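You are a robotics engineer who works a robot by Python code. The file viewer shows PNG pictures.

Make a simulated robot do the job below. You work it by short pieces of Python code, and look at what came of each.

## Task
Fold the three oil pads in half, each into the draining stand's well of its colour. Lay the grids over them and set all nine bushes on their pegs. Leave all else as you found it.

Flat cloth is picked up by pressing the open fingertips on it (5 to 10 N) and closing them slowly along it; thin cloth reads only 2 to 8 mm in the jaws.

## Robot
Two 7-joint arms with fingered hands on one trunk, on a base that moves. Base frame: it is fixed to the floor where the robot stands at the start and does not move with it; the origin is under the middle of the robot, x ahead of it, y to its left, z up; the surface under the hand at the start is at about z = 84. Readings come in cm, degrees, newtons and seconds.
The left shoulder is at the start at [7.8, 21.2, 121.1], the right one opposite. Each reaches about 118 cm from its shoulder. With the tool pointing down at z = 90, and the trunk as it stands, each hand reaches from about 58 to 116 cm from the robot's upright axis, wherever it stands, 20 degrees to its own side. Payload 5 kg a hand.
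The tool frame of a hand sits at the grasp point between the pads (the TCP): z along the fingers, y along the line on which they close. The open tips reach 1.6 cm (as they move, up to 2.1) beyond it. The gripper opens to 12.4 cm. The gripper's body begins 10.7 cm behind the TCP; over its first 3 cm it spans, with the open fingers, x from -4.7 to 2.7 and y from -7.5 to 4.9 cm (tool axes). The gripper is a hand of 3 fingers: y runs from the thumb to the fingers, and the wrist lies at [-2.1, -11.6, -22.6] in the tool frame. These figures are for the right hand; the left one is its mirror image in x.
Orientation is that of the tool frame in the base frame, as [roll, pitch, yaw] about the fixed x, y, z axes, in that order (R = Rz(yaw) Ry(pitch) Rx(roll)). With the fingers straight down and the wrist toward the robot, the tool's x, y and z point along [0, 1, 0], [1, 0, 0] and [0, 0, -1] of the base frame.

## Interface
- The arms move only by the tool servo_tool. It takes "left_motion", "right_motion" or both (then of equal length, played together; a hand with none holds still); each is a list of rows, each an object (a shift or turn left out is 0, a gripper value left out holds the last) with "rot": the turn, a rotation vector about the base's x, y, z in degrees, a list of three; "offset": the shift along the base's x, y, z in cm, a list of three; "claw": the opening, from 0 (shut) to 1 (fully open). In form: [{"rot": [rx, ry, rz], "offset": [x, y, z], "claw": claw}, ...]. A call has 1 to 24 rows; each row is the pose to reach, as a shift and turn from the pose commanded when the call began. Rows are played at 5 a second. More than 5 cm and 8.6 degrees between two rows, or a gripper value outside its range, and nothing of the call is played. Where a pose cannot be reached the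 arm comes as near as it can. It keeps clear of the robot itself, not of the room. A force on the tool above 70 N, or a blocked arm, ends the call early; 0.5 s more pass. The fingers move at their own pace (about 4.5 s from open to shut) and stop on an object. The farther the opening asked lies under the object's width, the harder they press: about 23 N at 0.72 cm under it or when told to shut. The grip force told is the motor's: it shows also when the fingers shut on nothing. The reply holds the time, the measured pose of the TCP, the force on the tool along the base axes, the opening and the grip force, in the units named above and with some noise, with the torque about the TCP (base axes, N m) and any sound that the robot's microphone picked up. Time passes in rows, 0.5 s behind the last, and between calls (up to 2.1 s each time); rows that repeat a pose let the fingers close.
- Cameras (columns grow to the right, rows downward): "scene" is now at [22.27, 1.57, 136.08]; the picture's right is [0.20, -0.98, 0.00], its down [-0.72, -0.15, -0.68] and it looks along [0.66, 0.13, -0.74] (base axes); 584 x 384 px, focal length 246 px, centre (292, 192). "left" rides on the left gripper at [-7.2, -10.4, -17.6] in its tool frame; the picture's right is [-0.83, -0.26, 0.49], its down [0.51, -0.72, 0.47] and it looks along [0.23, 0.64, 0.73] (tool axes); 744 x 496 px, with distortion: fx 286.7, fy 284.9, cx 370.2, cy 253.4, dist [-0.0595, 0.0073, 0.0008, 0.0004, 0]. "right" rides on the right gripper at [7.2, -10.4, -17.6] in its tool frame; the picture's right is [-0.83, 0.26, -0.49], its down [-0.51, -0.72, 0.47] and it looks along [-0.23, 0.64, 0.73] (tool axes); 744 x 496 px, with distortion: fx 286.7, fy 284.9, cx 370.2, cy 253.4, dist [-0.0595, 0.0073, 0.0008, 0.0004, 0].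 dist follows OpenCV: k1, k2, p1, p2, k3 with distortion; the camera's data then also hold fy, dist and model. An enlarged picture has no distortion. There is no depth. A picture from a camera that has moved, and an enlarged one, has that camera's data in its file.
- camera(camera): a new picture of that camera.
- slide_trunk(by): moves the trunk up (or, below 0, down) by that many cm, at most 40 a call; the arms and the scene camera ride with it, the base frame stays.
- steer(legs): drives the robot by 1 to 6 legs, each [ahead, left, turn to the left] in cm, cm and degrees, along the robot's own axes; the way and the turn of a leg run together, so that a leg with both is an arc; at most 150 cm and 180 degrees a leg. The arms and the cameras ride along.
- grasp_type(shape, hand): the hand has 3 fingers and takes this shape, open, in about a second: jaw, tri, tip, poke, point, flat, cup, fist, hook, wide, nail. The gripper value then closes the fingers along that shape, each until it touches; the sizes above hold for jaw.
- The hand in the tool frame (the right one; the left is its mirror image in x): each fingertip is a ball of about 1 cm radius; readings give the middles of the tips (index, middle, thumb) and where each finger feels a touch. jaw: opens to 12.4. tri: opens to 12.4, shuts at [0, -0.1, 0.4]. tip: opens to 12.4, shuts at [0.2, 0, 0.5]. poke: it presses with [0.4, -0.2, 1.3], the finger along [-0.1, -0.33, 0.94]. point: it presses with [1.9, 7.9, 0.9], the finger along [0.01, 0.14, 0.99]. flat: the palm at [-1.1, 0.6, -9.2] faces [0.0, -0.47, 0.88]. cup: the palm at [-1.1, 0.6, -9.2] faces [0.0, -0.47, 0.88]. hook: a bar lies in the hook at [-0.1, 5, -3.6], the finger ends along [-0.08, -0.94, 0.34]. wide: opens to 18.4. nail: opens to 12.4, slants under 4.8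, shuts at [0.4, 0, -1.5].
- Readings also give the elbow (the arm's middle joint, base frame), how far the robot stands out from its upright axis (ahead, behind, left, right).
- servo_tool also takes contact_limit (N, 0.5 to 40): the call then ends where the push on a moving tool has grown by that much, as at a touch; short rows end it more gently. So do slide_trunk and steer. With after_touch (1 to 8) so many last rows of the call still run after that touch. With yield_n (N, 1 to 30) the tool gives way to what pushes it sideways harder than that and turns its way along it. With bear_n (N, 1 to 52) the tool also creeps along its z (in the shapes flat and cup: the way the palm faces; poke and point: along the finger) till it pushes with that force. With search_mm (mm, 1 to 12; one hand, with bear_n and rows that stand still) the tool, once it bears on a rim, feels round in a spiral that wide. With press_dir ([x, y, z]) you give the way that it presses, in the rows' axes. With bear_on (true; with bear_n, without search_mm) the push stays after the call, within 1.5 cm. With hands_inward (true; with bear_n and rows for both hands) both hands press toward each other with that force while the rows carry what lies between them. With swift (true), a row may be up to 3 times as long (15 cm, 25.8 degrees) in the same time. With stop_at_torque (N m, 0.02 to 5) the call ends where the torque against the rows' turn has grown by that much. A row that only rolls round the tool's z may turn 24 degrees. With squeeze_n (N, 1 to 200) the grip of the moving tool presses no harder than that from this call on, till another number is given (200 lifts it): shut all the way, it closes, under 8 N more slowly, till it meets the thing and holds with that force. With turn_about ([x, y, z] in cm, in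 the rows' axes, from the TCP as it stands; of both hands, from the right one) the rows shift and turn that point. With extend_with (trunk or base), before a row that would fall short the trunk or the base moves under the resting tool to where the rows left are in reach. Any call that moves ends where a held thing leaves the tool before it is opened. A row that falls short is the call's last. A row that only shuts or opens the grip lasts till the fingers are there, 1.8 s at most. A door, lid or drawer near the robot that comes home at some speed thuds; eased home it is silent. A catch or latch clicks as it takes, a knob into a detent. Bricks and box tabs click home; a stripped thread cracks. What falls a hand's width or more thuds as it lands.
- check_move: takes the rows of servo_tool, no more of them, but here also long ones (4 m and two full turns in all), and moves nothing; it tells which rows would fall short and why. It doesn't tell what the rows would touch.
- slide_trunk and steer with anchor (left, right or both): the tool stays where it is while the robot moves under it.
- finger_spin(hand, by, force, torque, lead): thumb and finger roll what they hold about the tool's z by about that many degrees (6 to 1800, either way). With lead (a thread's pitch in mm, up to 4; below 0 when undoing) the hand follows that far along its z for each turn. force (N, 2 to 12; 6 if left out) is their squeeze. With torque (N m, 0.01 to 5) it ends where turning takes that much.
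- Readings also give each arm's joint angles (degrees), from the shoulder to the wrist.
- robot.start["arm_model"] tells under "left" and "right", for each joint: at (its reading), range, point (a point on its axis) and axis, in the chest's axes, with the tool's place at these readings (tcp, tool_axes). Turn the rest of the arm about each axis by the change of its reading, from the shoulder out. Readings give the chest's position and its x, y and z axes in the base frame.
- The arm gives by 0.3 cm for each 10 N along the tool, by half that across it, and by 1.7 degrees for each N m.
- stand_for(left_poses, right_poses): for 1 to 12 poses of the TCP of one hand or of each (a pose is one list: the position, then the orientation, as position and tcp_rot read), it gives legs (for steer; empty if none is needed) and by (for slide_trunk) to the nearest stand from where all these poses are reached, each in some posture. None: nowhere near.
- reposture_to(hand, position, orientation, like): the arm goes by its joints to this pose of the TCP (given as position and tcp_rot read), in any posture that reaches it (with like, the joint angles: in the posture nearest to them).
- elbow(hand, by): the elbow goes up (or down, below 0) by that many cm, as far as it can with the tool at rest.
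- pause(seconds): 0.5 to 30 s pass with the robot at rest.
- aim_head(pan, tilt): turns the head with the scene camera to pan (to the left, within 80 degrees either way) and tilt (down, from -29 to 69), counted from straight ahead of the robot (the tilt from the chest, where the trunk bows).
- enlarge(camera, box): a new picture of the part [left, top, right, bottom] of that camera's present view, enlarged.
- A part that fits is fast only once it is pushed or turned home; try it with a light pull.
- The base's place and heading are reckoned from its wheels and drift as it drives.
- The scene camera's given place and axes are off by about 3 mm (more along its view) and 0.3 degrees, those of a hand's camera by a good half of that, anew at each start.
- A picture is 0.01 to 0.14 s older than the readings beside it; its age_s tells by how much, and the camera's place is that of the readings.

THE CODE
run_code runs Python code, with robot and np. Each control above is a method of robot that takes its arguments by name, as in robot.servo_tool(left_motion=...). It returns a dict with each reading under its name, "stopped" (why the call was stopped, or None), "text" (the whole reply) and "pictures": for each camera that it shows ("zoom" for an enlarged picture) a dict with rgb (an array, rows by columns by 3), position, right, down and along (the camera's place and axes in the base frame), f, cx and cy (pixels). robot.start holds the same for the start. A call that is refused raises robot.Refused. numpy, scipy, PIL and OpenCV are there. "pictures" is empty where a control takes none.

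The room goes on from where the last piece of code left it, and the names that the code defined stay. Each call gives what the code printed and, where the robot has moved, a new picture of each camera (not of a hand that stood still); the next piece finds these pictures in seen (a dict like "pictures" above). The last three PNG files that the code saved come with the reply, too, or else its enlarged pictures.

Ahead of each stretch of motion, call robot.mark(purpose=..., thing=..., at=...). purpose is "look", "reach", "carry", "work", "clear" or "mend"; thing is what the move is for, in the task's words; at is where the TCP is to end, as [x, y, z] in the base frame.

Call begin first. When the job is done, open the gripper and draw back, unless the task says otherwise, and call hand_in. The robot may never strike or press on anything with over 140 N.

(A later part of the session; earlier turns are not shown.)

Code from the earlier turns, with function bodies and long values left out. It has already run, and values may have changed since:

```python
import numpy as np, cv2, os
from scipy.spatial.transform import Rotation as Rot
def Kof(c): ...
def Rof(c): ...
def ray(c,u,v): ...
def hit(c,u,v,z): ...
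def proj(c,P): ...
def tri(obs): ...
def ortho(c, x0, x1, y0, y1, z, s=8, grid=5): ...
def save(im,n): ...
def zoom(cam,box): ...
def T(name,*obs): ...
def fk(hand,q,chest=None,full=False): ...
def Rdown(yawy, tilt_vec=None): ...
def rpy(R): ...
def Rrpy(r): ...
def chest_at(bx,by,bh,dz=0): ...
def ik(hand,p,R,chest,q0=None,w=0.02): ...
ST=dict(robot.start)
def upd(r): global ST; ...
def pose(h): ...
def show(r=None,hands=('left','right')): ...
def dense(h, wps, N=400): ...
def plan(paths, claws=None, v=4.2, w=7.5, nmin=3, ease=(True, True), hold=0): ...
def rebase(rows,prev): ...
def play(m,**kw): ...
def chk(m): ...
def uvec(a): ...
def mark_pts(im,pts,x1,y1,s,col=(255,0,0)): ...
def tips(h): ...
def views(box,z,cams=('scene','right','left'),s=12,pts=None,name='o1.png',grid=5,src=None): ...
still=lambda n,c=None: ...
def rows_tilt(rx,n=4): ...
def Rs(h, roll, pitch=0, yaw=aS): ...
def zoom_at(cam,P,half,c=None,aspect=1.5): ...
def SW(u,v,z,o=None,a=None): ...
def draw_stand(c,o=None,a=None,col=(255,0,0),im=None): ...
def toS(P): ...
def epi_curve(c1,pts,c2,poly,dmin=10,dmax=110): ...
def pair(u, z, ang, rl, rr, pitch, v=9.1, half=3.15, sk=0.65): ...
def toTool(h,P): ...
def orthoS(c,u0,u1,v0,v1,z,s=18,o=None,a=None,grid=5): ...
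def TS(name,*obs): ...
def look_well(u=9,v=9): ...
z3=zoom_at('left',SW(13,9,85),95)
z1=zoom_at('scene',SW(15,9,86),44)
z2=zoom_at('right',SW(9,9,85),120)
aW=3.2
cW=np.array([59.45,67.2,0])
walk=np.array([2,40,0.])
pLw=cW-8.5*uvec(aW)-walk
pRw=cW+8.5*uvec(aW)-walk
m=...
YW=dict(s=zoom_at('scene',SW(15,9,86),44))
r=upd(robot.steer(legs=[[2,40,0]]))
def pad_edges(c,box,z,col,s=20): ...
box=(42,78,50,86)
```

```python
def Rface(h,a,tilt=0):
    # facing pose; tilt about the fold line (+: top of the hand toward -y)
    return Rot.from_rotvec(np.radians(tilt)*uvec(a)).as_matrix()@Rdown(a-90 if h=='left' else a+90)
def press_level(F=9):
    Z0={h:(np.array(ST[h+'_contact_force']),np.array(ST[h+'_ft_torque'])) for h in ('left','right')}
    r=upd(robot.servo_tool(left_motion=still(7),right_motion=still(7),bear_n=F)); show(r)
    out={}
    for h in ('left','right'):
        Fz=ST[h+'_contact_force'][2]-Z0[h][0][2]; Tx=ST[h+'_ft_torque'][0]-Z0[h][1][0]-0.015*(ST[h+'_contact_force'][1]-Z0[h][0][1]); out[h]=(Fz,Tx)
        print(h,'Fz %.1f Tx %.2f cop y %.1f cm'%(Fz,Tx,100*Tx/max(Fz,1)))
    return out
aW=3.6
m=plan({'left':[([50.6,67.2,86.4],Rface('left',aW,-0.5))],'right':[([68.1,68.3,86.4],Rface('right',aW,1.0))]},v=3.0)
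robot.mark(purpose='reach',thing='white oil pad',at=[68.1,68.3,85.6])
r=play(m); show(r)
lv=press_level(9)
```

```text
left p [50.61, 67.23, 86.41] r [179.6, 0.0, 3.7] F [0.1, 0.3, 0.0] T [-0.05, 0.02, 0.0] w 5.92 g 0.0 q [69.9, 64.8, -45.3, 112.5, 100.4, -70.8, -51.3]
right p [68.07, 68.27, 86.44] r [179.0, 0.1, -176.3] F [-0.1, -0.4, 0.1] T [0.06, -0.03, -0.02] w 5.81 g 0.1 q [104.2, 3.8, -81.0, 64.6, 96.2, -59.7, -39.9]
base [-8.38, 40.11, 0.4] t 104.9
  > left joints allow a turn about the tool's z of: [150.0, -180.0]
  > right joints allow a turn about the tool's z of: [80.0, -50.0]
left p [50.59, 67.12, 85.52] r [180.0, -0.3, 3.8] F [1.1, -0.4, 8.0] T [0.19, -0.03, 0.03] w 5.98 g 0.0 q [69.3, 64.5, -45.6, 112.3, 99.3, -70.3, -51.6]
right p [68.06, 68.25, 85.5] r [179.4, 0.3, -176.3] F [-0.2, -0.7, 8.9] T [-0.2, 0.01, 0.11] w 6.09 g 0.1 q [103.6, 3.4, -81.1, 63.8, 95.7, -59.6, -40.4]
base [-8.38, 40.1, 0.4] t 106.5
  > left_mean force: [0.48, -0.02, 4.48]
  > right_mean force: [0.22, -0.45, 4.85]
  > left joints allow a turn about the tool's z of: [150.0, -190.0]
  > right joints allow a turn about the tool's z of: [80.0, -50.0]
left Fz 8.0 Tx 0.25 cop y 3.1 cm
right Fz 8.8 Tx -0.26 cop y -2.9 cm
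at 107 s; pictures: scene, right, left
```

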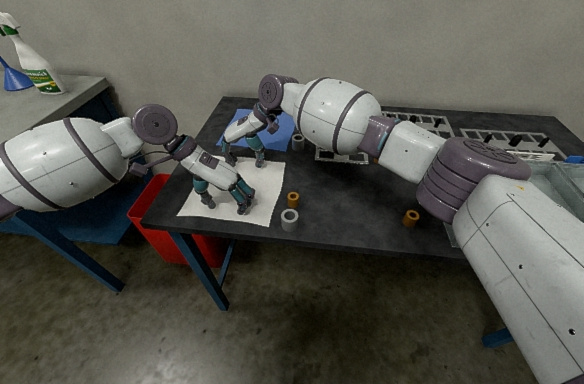

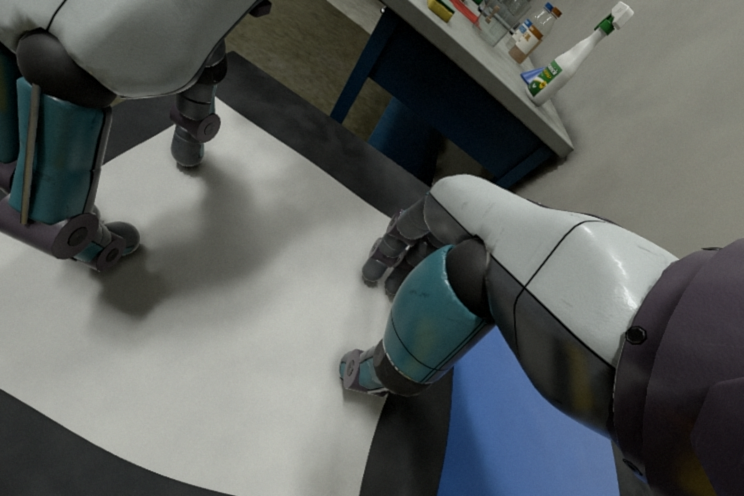

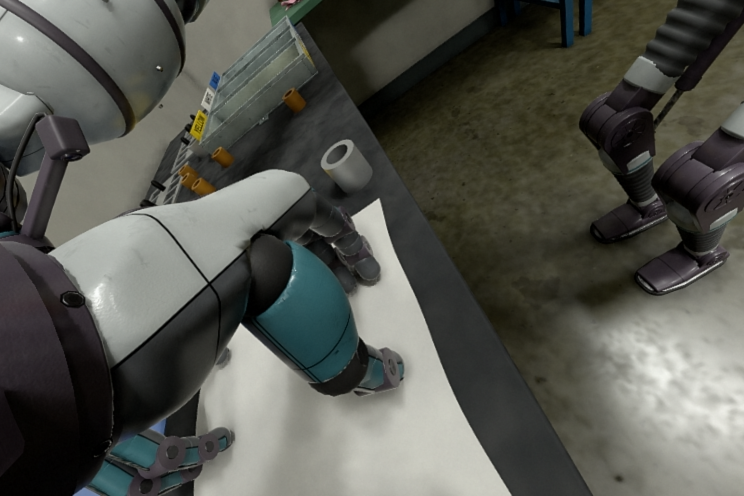

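```python
T0={'left':-0.05,'right':0.06}
def cop():
    for h in ('left','right'):
        F=ST[h+'_contact_force']; Tx=ST[h+'_ft_torque'][0]-T0[h]-0.015*F[1]
        print(h,'Fz %.1f Tx %.2f cop y %.1f cm'%(F[2],Tx,100*Tx/max(F[2],1)),ST[h+'_fingertips'])
robot.mark(purpose='work',thing='white oil pad',at=[68.1,68.3,85.5])
cs=[0.49,0.49,0.49,0.45,0.41,0.37,0.33,0.29]
r=upd(robot.servo_tool(left_motion=[{'rot':[0.85,0,0],'claw':float(c)} for c in cs],right_motion=[{'rot':[-0.85,0,0],'claw':float(c)} for c in cs],bear_n=9)); show(r); cop()
sc={c:robot.camera(camera=c)['pictures'][c] for c in ('scene','right','left')}
views((42,78,50,86),84.15,pts=np.vstack([tips('left'),tips('right')]),s=13,src=sc)
save(zoom('right',[100,110,430,400])['rgb'],'z1.png'); save(zoom('left',[170,230,470,490])['rgb'],'z2.png')
```

```text
STOPPED: stopped in row 6 (left hand): the held thing left the tool; the commanded pose is now the measured one
left p [50.67, 67.01, 85.52] r [179.8, -0.4, 3.9] F [-0.2, 0.4, 4.2] T [-0.09, 0.07, -0.02] w 4.41 g 0.0 q [69.2, 64.4, -45.4, 112.4, 99.3, -70.1, -51.4]
right p [67.98, 68.54, 85.41] r [179.2, -0.2, -176.3] F [-0.3, 1.0, 1.9] T [0.1, 0.01, 0.0] w 2.97 g 11.6 q [103.4, 3.1, -80.9, 63.5, 95.8, -59.7, -40.4]
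base [-8.38, 40.11, 0.4] t 108.5
  > left_mean force: [1.43, -1.37, 8.04]
  > right_mean force: [-0.21, 0.93, 7.73]
  > left joints allow a turn about the tool's z of: [120.0, -180.0]
  > right joints allow a turn about the tool's z of: [70.0, -50.0]
  > stopped in row 6 (left hand): the held thing left the tool; the commanded pose is now the measured one
left Fz 4.2 Tx -0.05 cop y -1.1 cm [[-0.76, 3.3, 0.51], [1.54, 3.25, 0.48], [-0.13, -3.18, 0.35]]
right Fz 1.9 Tx 0.03 cop y 1.3 cm [[0.94, 1.89, 0.33], [-1.55, 2.41, 0.35], [0.09, -1.61, 0.15]]
at 109 s; pictures: scene, right, left, o1.png, z1.png, z2.png
```

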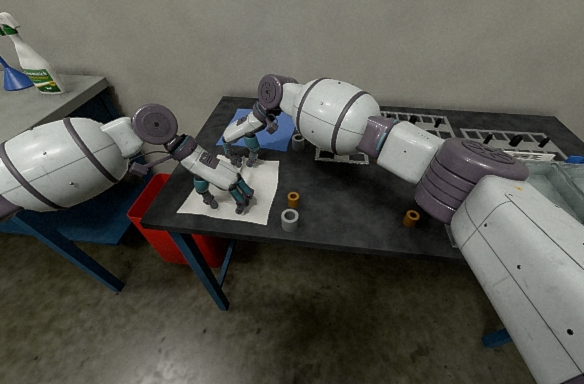

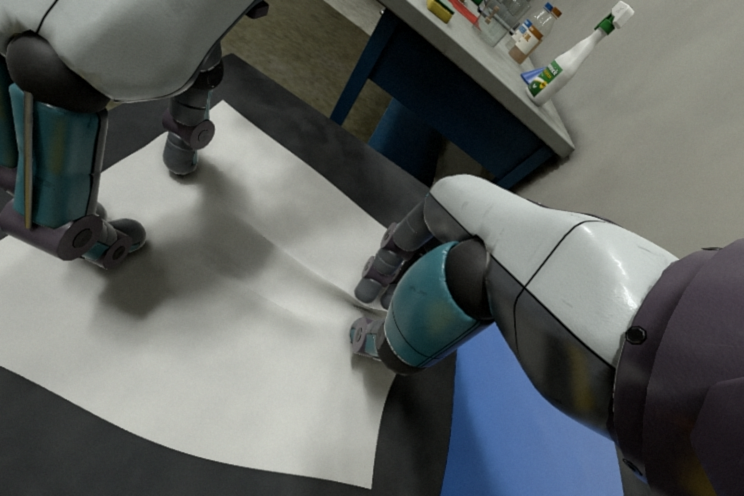

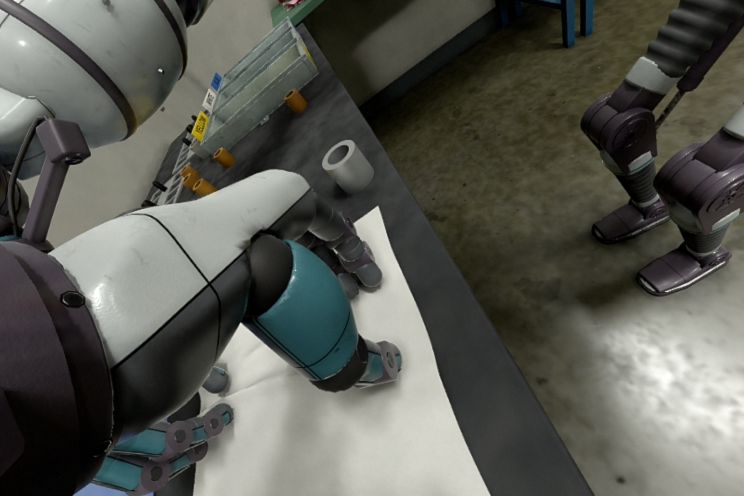

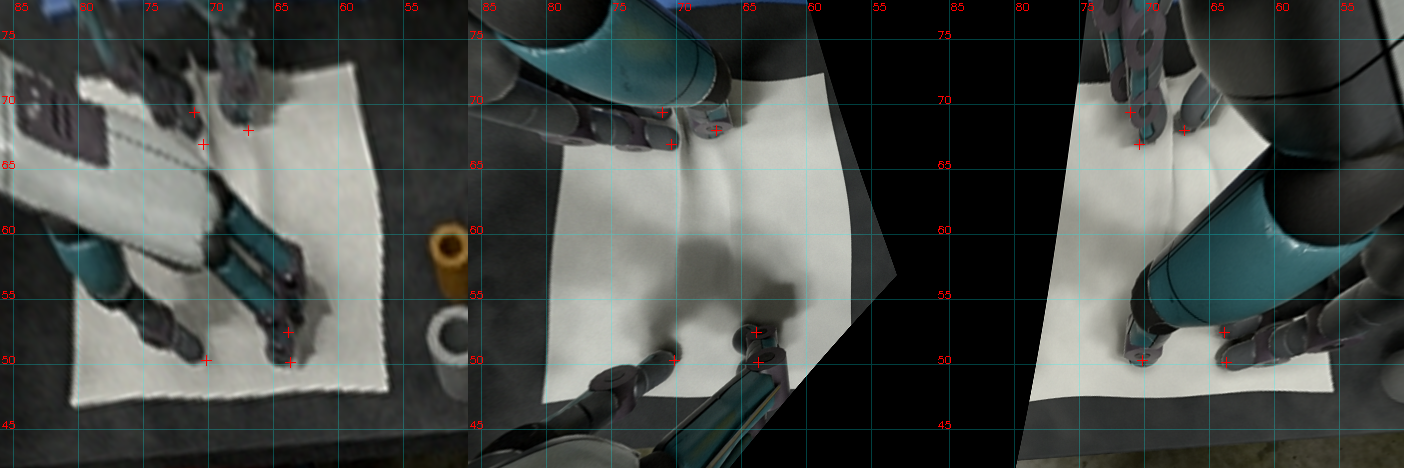

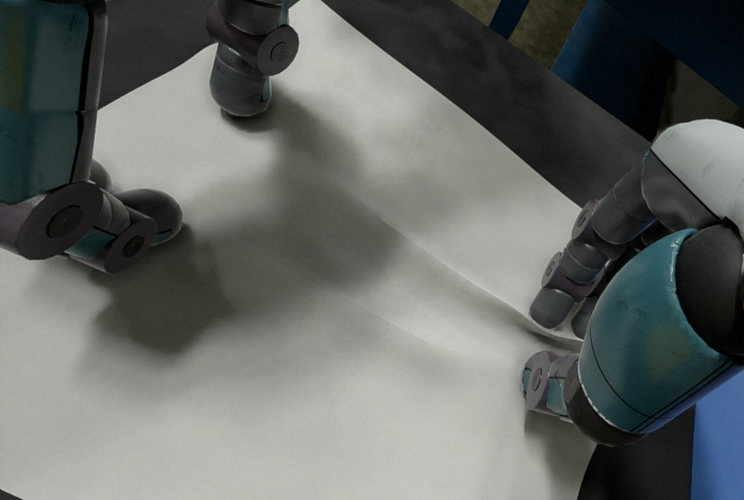

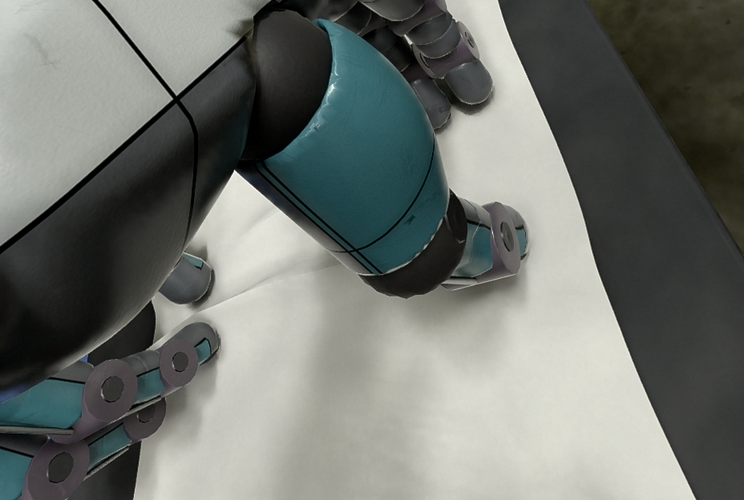

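```python
def close_on_cloth(F=9,tries=5):
    for k in range(tries):
        cl={h:min(ST[h+'_width']/12.36,1) for h in ('left','right')}
        n=max(1,int(np.ceil(max(cl.values())/0.04)))
        mo={h+'_motion':[{'claw':float(c)} for c in np.r_[[cl[h]]*3,np.linspace(cl[h],0,n+1)[1:],0,0]] for h in cl}
        r=upd(robot.servo_tool(**mo,bear_n=F)); show(r); cop()
        if not r['stopped']: break
def pinch_q():
    for h in ('left','right'):
        t=np.array(ST[h+'_fingertips']); print(h,'w',ST[h+'_width'],'index-thumb %.2f middle-thumb %.2f'%(np.linalg.norm(t[0]-t[2]),np.linalg.norm(t[1]-t[2])))
close_on_cloth(); pinch_q()
sc={c:robot.camera(camera=c)['pictures'][c] for c in ('scene','right','left')}
views((42,78,50,86),84.15,pts=np.vstack([tips('left'),tips('right')]),s=13,src=sc)
save(zoom('right',[100,110,430,400])['rgb'],'z1.png'); save(zoom('left',[170,230,470,490])['rgb'],'z2.png')
```

```text
left p [50.65, 66.88, 85.44] r [179.6, -0.3, 3.8] F [0.6, -0.6, 9.2] T [-0.23, 0.15, 0.0] w 0.84 g 22.4 q [69.1, 64.3, -45.4, 112.2, 99.4, -70.1, -51.6]
right p [67.9, 68.63, 85.48] r [179.1, -0.1, -176.4] F [-0.6, 0.7, 10.2] T [0.16, 0.02, -0.07] w 0.7 g 23.4 q [103.2, 3.0, -80.6, 63.4, 95.6, -59.7, -40.4]
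base [-8.38, 40.11, 0.4] t 113.8
  > left_mean force: [0.21, -1.29, 8.82]
  > right_mean force: [0.31, 1.16, 8.55]
  > left joints allow a turn about the tool's z of: [120.0, -180.0]
  > right joints allow a turn about the tool's z of: [70.0, -50.0]
left Fz 9.2 Tx -0.17 cop y -1.9 cm [[-0.77, 1.4, 0.35], [1.55, 1.06, 0.31], [-0.19, -0.5, 0.04]]
right Fz 10.2 Tx 0.09 cop y 0.9 cm [[0.87, 1.25, 0.39], [-1.51, 1.06, 0.34], [0.11, -0.53, 0.14]]
left w 0.84 index-thumb 2.01 middle-thumb 2.35
right w 0.7 index-thumb 1.95 middle-thumb 2.28
at 114 s; pictures: scene, right, left, o1.png, z1.png, z2.png
```

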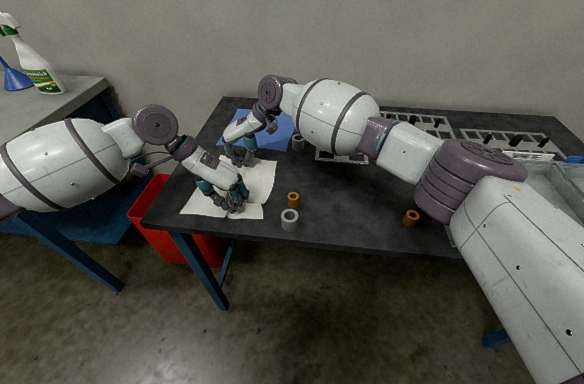

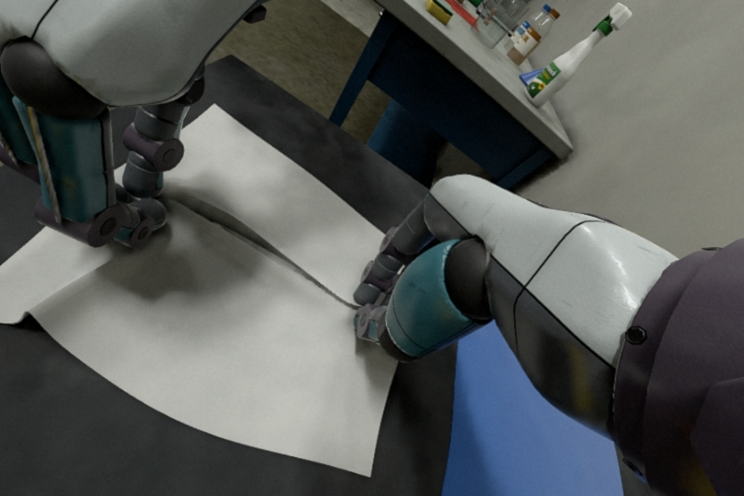

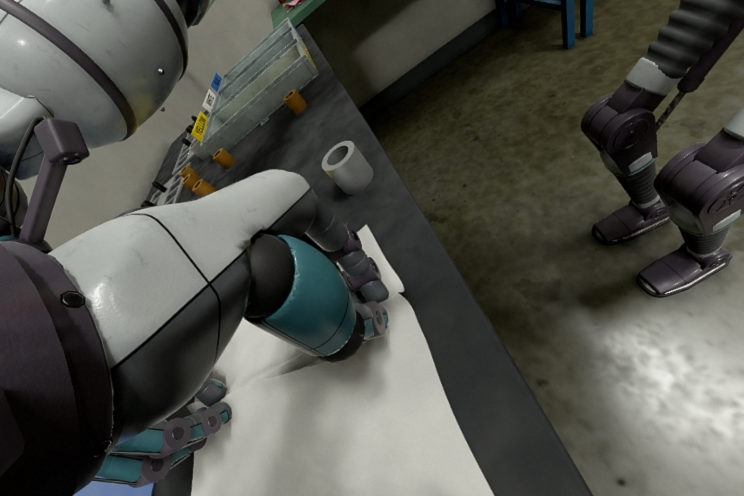

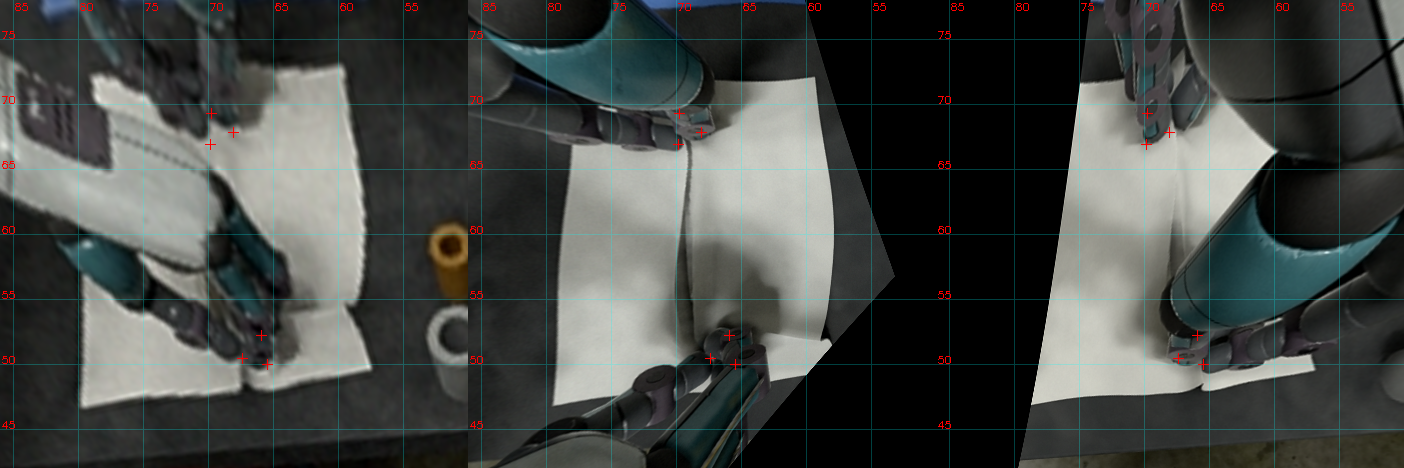

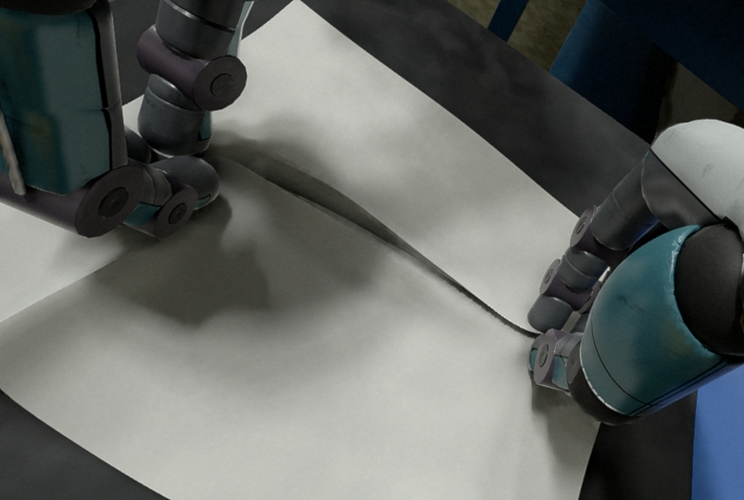

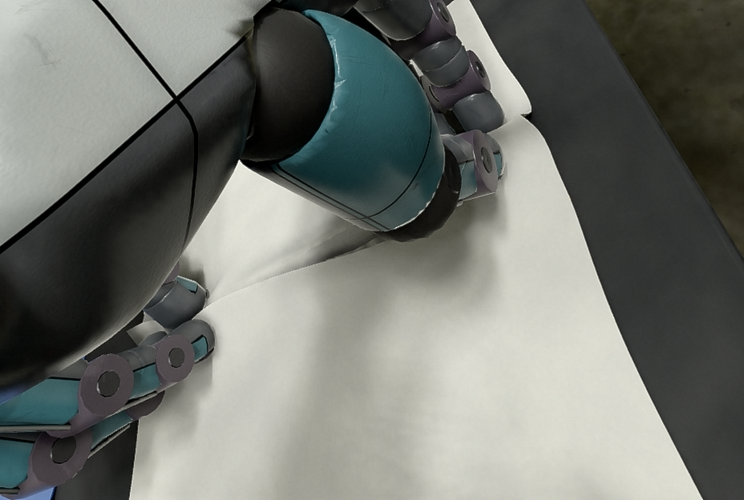

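```python
robot.mark(purpose='mend',thing='white oil pad',at=[50.65,66.9,87])
r=upd(robot.servo_tool(left_motion=[{'claw':0.12,'offset':[0,0,0.3]},{'claw':0.25,'offset':[0,0,0.7]},{'claw':0.4,'offset':[0,0,1.2],'rot':[-0.6,0,0]},{'claw':0.49,'offset':[0,0,1.5],'rot':[-1.1,0,0]}]+[{'claw':0.49,'offset':[0,0,1.5],'rot':[-1.1,0,0]}]*6)); show(r)
sc={c:robot.camera(camera=c)['pictures'][c] for c in ('scene','right','left')}
views((42,78,50,86),84.15,pts=np.vstack([tips('left'),tips('right')]),s=13,src=sc)
save(zoom('right',[0,80,430,400])['rgb'],'z1.png'); save(zoom('left',[250,170,550,430])['rgb'],'z2.png')
```

```text
left p [50.74, 66.98, 86.46] r [178.6, -0.3, 3.9] F [0.4, 0.0, -0.3] T [-0.03, 0.06, -0.04] w 5.81 g 0.1 q [69.1, 64.7, -44.5, 112.3, 100.8, -70.2, -51.9]
right p [67.91, 68.65, 85.47] r [179.1, -0.2, -176.3] F [-1.1, -0.3, 10.9] T [0.16, 0.04, -0.03] w 0.7 g 22.7 q [103.3, 3.0, -80.6, 63.4, 95.7, -59.8, -40.5]
base [-8.38, 40.11, 0.4] t 116.7
  > left_mean force: [0.32, 0.08, -0.15]
  > right_mean force: [-1.1, -0.12, 10.65]
  > left joints allow a turn about the tool's z of: [150.0, -190.0]
at 117 s; pictures: scene, left, o1.png, z1.png, z2.png
```

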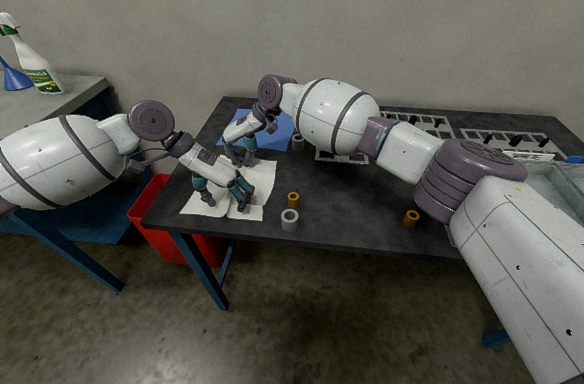

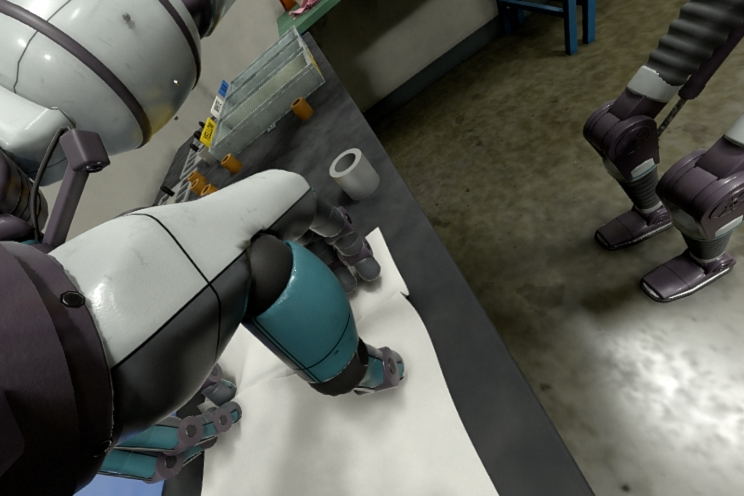

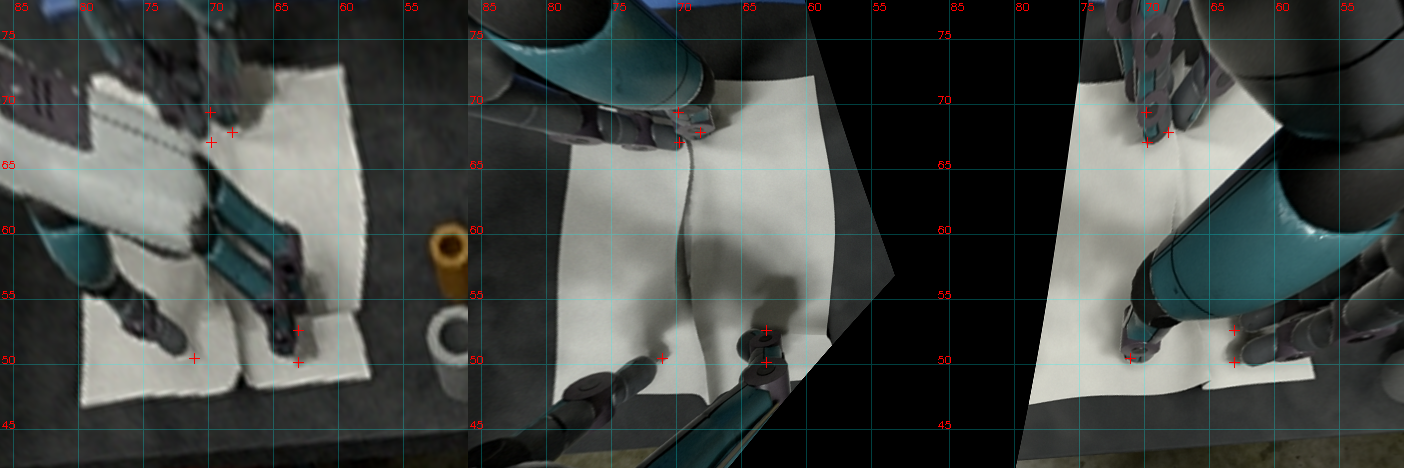

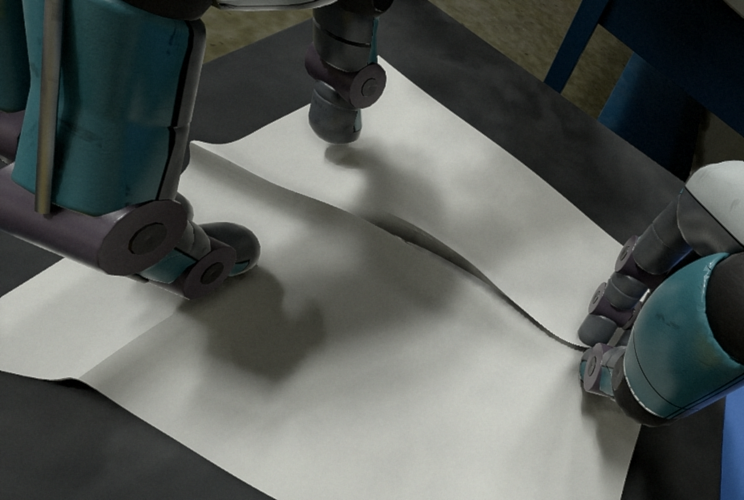

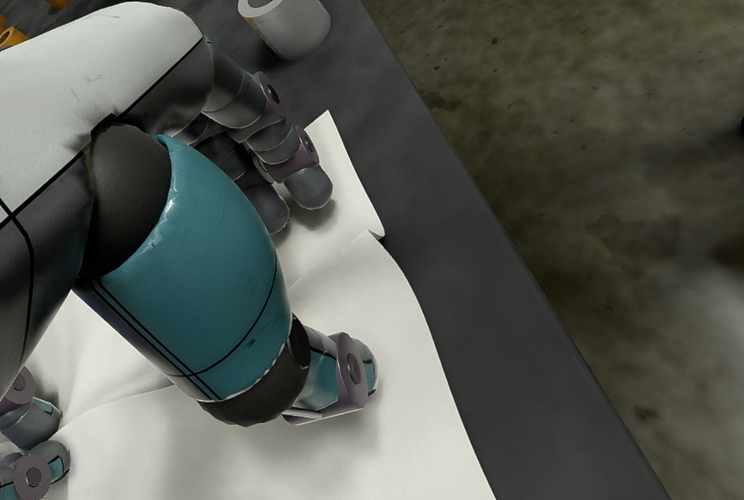

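```python
m=plan({'left':[([51.8,68.05,86.3],Rface('left',aW,-0.8))]},v=1.0,claws={'left':0.42})
robot.mark(purpose='mend',thing='white oil pad',at=[51.8,68.05,85.5])
r=play(m); show(r,['left'])
r=upd(robot.servo_tool(left_motion=still(7),bear_n=10)); show(r,['left']); cop()
def edges_white(cam='right',xs=(50,52,56,60,66)):
    c=robot.camera(camera=cam)['pictures'][cam]; mk=pad_edges(c,box,84.15,'white'); o=[]
    for x in xs:
        row=np.where(mk[int((box[1]-x)*20)])[0]
        if len(row): o.append((x,float(round(box[3]-row.min()/20,2)),float(round(box[3]-(row.max()+1)/20,2))))
    print(cam,o)
edges_white('right');edges_white('scene')
r=upd(robot.servo_tool(left_motion=[{'claw':c} for c in (0.39,0.36,0.33,0.30,0.27)],bear_n=10)); show(r,['left']); cop()
edges_white('right');edges_white('scene')
sc={c:robot.camera(camera=c)['pictures'][c] for c in ('scene','right','left')}
views((42,78,50,86),84.15,pts=np.vstack([tips('left'),tips('right')]),s=13,src=sc)
save(zoom('right',[0,80,430,400])['rgb'],'z1.png'); save(zoom('left',[250,170,550,430])['rgb'],'z2.png')
```

```text
left p [51.73, 68.11, 86.24] r [179.4, 0.2, 3.8] F [-0.1, 0.1, -0.3] T [-0.04, -0.01, 0.01] w 5.21 g 0.0 q [69.9, 64.0, -44.6, 110.1, 101.0, -71.9, -53.0]
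base [-8.38, 40.11, 0.4] t 117.9
  > left joints allow a turn about the tool's z of: [140.0, -190.0]
left p [51.73, 68.04, 85.48] r [179.7, 0.0, 3.8] F [-0.7, -0.2, 10.9] T [0.18, 0.08, -0.05] w 5.28 g 0.2 q [69.4, 63.7, -44.8, 109.9, 100.1, -71.6, -53.2]
base [-8.38, 40.11, 0.4] t 119.6
  > left_mean force: [-0.16, 0.17, 6.63]
  > right_mean force: [-0.19, 0.51, 10.11]
  > left joints allow a turn about the tool's z of: [140.0, -190.0]
left Fz 10.9 Tx 0.23 cop y 2.1 cm [[-0.87, 3.64, 0.49], [1.62, 3.59, 0.45], [-0.04, -3.64, 0.32]]
right Fz 9.5 Tx 0.07 cop y 0.7 cm [[0.8, 1.29, 0.37], [-1.51, 1.06, 0.34], [0.11, -0.53, 0.14]]
right [(50, 79.25, 59.25), (52, 79.2, 58.3), (56, 79.1, 58.05), (60, 78.8, 57.75), (66, 78.1, 58.35)]
scene [(50, 79.65, 57.65), (52, 79.65, 58.1), (56, 75.5, 58.1), (60, 78.05, 57.8), (66, 86.0, 58.35)]
left p [51.73, 67.96, 85.42] r [179.0, 0.0, 3.9] F [0.5, -1.4, 10.1] T [-0.12, 0.03, 0.04] w 3.11 g 2.9 q [69.0, 63.8, -44.5, 109.7, 100.7, -71.1, -53.7]
base [-8.38, 40.11, 0.4] t 121.5
  > left_mean force: [0.31, -1.97, 9.18]
  > right_mean force: [-0.01, 1.02, 9.84]
  > left joints allow a turn about the tool's z of: [120.0, -190.0]
left Fz 10.1 Tx -0.05 cop y -0.5 cm [[-0.79, 2.43, 0.46], [1.6, 2.51, 0.43], [0.05, -1.88, 0.18]]
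right Fz 9.7 Tx 0.04 cop y 0.5 cm [[0.82, 1.19, 0.42], [-1.51, 1.06, 0.34], [0.11, -0.53, 0.14]]
right [(50, 78.6, 59.25), (52, 78.6, 58.8), (56, 78.75, 58.25), (60, 78.5, 57.9), (66, 77.95, 58.4)]
scene [(50, 79.05, 58.35), (52, 79.05, 58.8), (56, 73.55, 58.35), (60, 77.5, 57.95), (66, 86.0, 58.35)]
at 122 s; pictures: scene, left, o1.png, z1.png, z2.png
```

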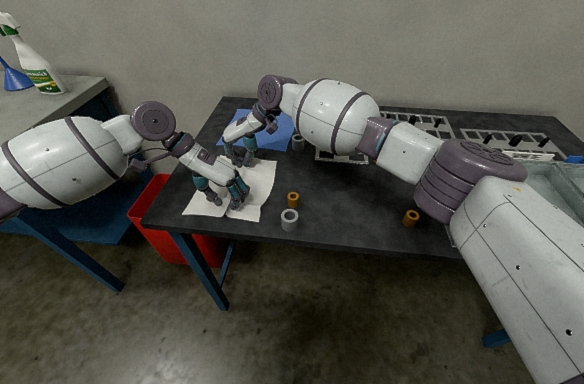

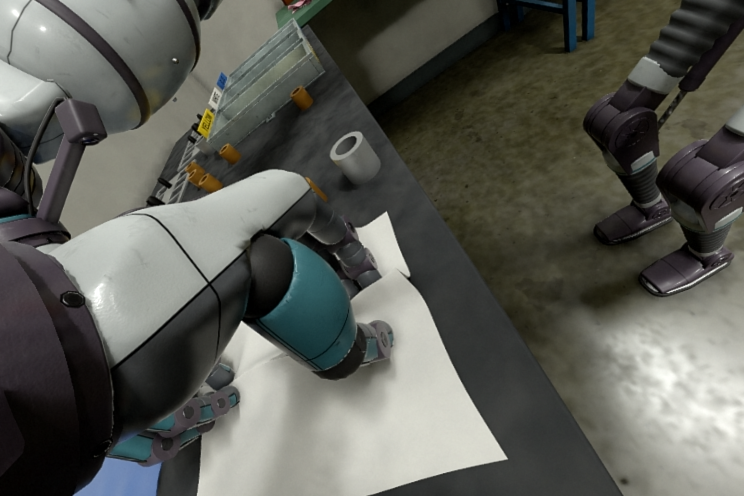

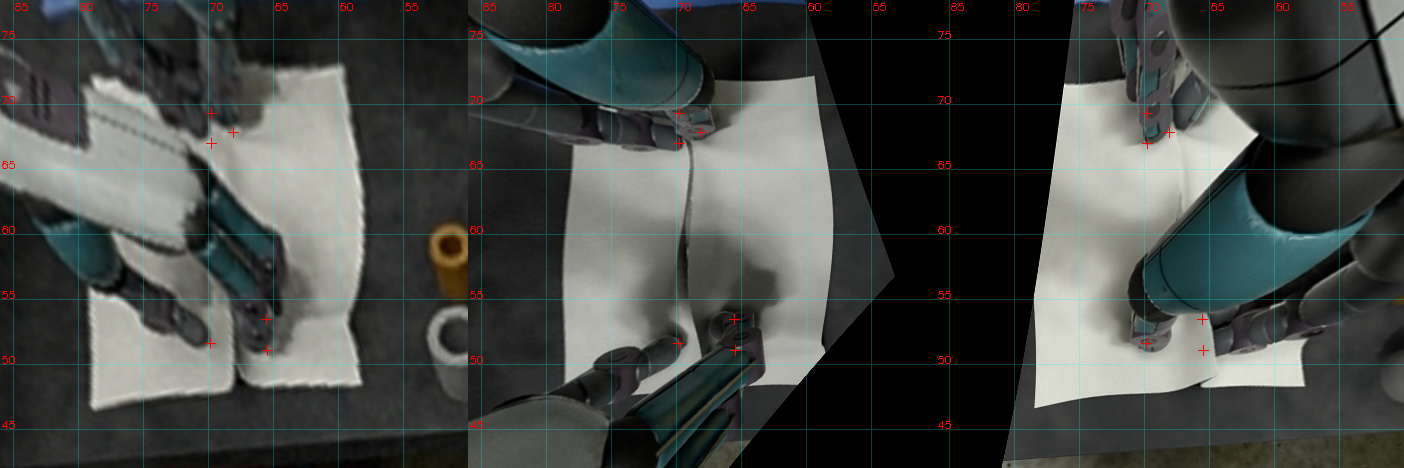

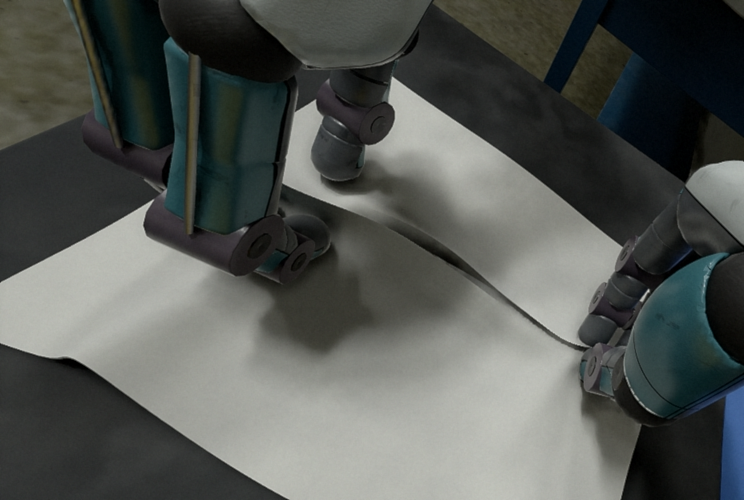

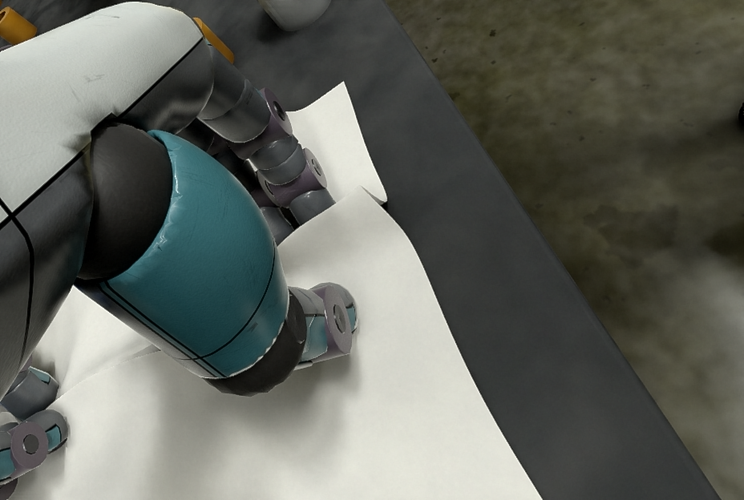

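```python
r=upd(robot.servo_tool(left_motion=[{'claw':c} for c in (0.23,0.19,0.15,0.11,0.07,0.03,0,0,0)],bear_n=10)); show(r,['left']); cop(); pinch_q()
edges_white('right');edges_white('scene');edges_white('left')
sc={c:robot.camera(camera=c)['pictures'][c] for c in ('scene','right','left')}
views((42,78,50,86),84.15,pts=np.vstack([tips('left'),tips('right')]),s=13,src=sc)
save(zoom('right',[0,80,430,400])['rgb'],'z1.png'); save(zoom('left',[250,170,550,430])['rgb'],'z2.png')
```

```text
left p [51.77, 67.86, 85.43] r [178.8, 0.1, 3.9] F [0.5, -4.0, 11.0] T [-0.28, 0.06, 0.03] w 1.12 g 23.4 q [69.0, 63.7, -44.5, 109.6, 100.8, -71.1, -53.7]
base [-8.38, 40.11, 0.4] t 124.2
  > left_mean force: [1.21, -3.82, 10.03]
  > right_mean force: [0.03, 1.29, 9.68]
  > left joints allow a turn about the tool's z of: [120.0, -190.0]
left Fz 11.0 Tx -0.17 cop y -1.5 cm [[-0.89, 1.51, 0.39], [1.46, 1.38, 0.27], [-0.09, -0.4, -0.03]]
right Fz 9.5 Tx 0.06 cop y 0.6 cm [[0.81, 1.31, 0.37], [-1.51, 1.06, 0.34], [0.11, -0.53, 0.14]]
left w 1.12 index-thumb 2.11 middle-thumb 2.38
right w 0.7 index-thumb 1.98 middle-thumb 2.28
right [(50, 78.6, 59.3), (52, 78.6, 60.15), (56, 78.75, 59.3), (60, 78.55, 58.7), (66, 78.0, 58.85)]
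scene [(50, 68.55, 59.25), (52, 65.65, 59.7), (56, 63.8, 59.8), (60, 75.65, 58.85), (66, 86.0, 58.9)]
left [(50, 78.3, 58.5), (52, 78.35, 65.15), (56, 78.25, 70.75), (60, 77.65, 68.0), (66, 76.8, 62.2)]
at 124 s; pictures: scene, left, o1.png, z1.png, z2.png
```

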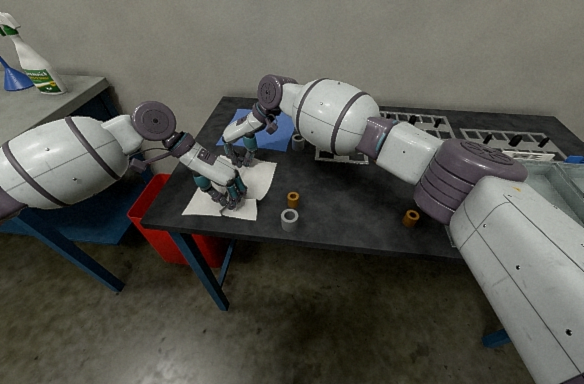

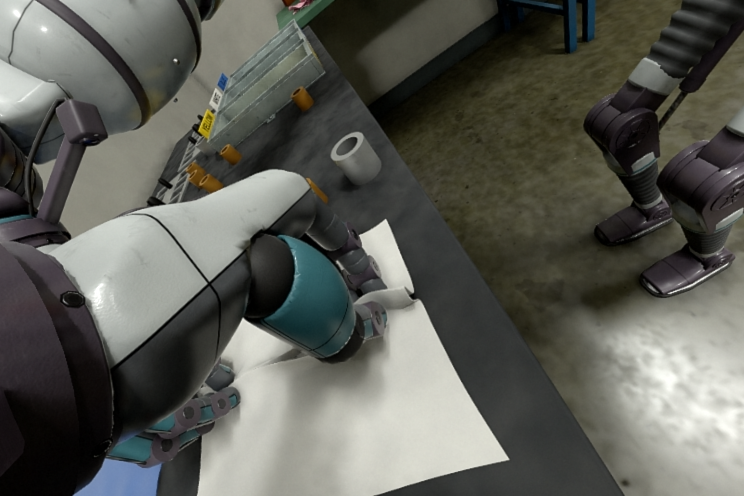

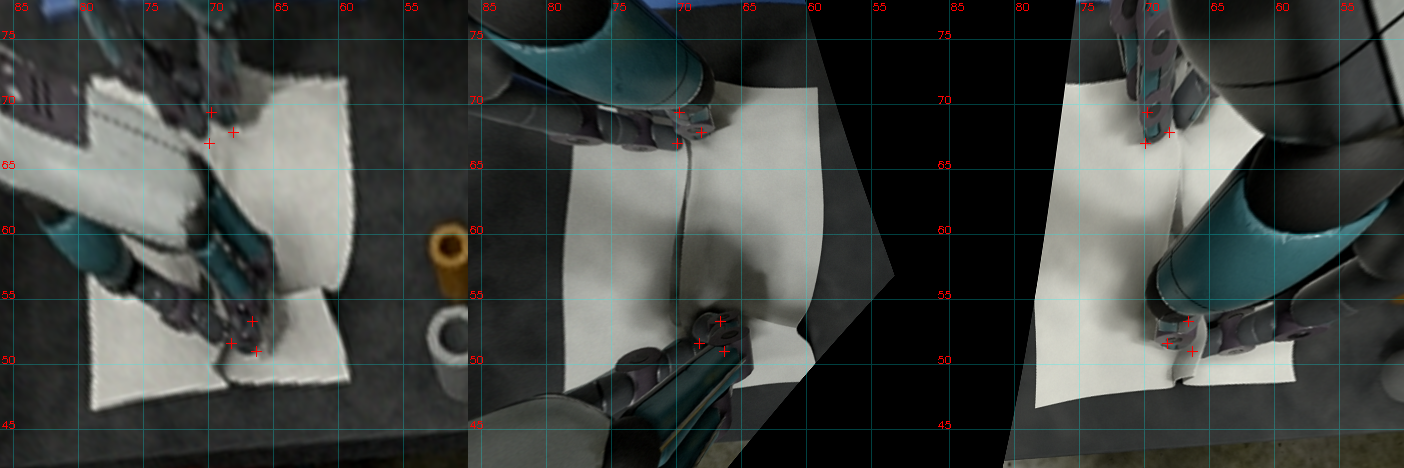

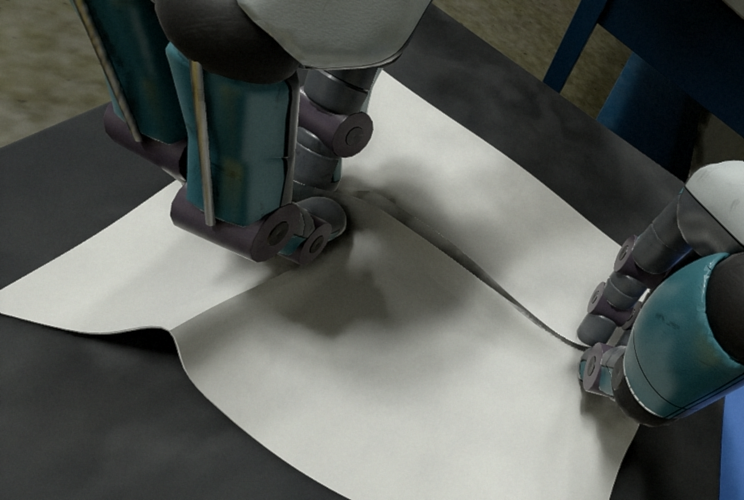

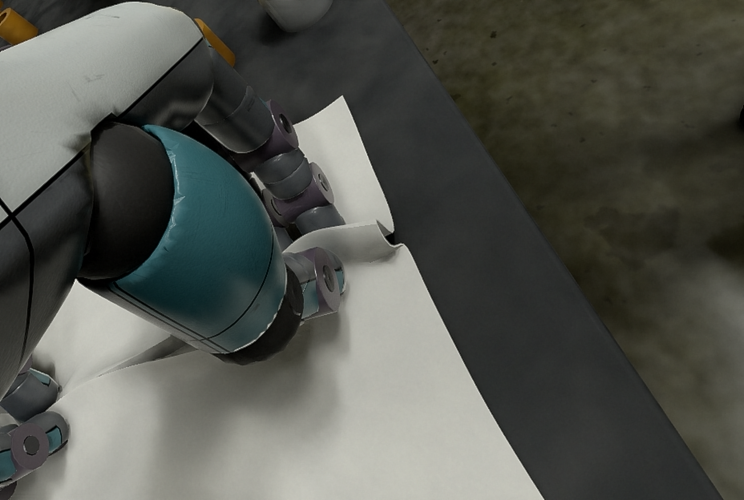

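```python
robot.mark(purpose='mend',thing='white oil pad',at=[51.8,69.4,86.6])
L=[{'claw':0.18,'offset':[0,0,0.35]},{'claw':0.28,'offset':[0,0.2,0.8]},{'claw':0.38,'offset':[0,0.6,1.1]},{'claw':0.46,'offset':[0,1.0,1.2]},{'claw':0.48,'offset':[0,1.3,1.2]}]+[{'claw':0.48,'offset':[0,1.4,1.2]}]*4
R=[{'offset':[0,0,0.25]}]+[{'offset':[0,0,0.5]}]*8
r=upd(robot.servo_tool(left_motion=L,right_motion=R)); show(r); pinch_q()
edges_white('right');edges_white('left')
sc={c:robot.camera(camera=c)['pictures'][c] for c in ('scene','right','left')}
views((42,78,50,86),84.15,pts=np.vstack([tips('left'),tips('right')]),s=13,src=sc)
save(zoom('right',[0,80,430,400])['rgb'],'z1.png'); save(zoom('left',[250,170,550,430])['rgb'],'z2.png')
print(tips('left'))
```

```text
left p [51.75, 69.47, 86.06] r [179.4, 0.2, 3.8] F [0.1, 0.0, -0.2] T [-0.03, 0.02, 0.0] w 5.74 g 0.1 q [69.0, 64.9, -43.7, 109.4, 101.8, -72.2, -54.7]
right p [67.95, 68.58, 85.53] r [179.3, -0.1, -176.3] F [-0.7, 1.3, 3.4] T [0.1, -0.05, -0.04] w 0.66 g 22.4 q [103.4, 3.1, -80.6, 63.7, 95.5, -60.0, -40.2]
base [-8.38, 40.11, 0.4] t 126.4
  > left_mean force: [-0.1, -0.12, -0.2]
  > right_mean force: [-0.51, 1.24, 3.38]
  > left joints allow a turn about the tool's z of: [140.0, -190.0]
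  > right joints allow a turn about the tool's z of: [90.0, -50.0]
left w 5.74 index-thumb 7.88 middle-thumb 7.92
right w 0.66 index-thumb 1.87 middle-thumb 2.25
right [(50, 74.2, 59.55), (52, 78.9, 59.75), (56, 78.95, 59.25), (60, 78.65, 58.65), (66, 78.0, 58.85)]
left [(50, 78.65, 58.95), (52, 78.65, 59.2), (56, 78.7, 73.65), (60, 78.5, 71.3), (66, 77.85, 65.05)]
[[51.07 65.56 85.66]
 [53.48 65.77 85.63]
 [51.47 73.44 85.65]]
at 126 s; pictures: scene, left, o1.png, z1.png, z2.png
```

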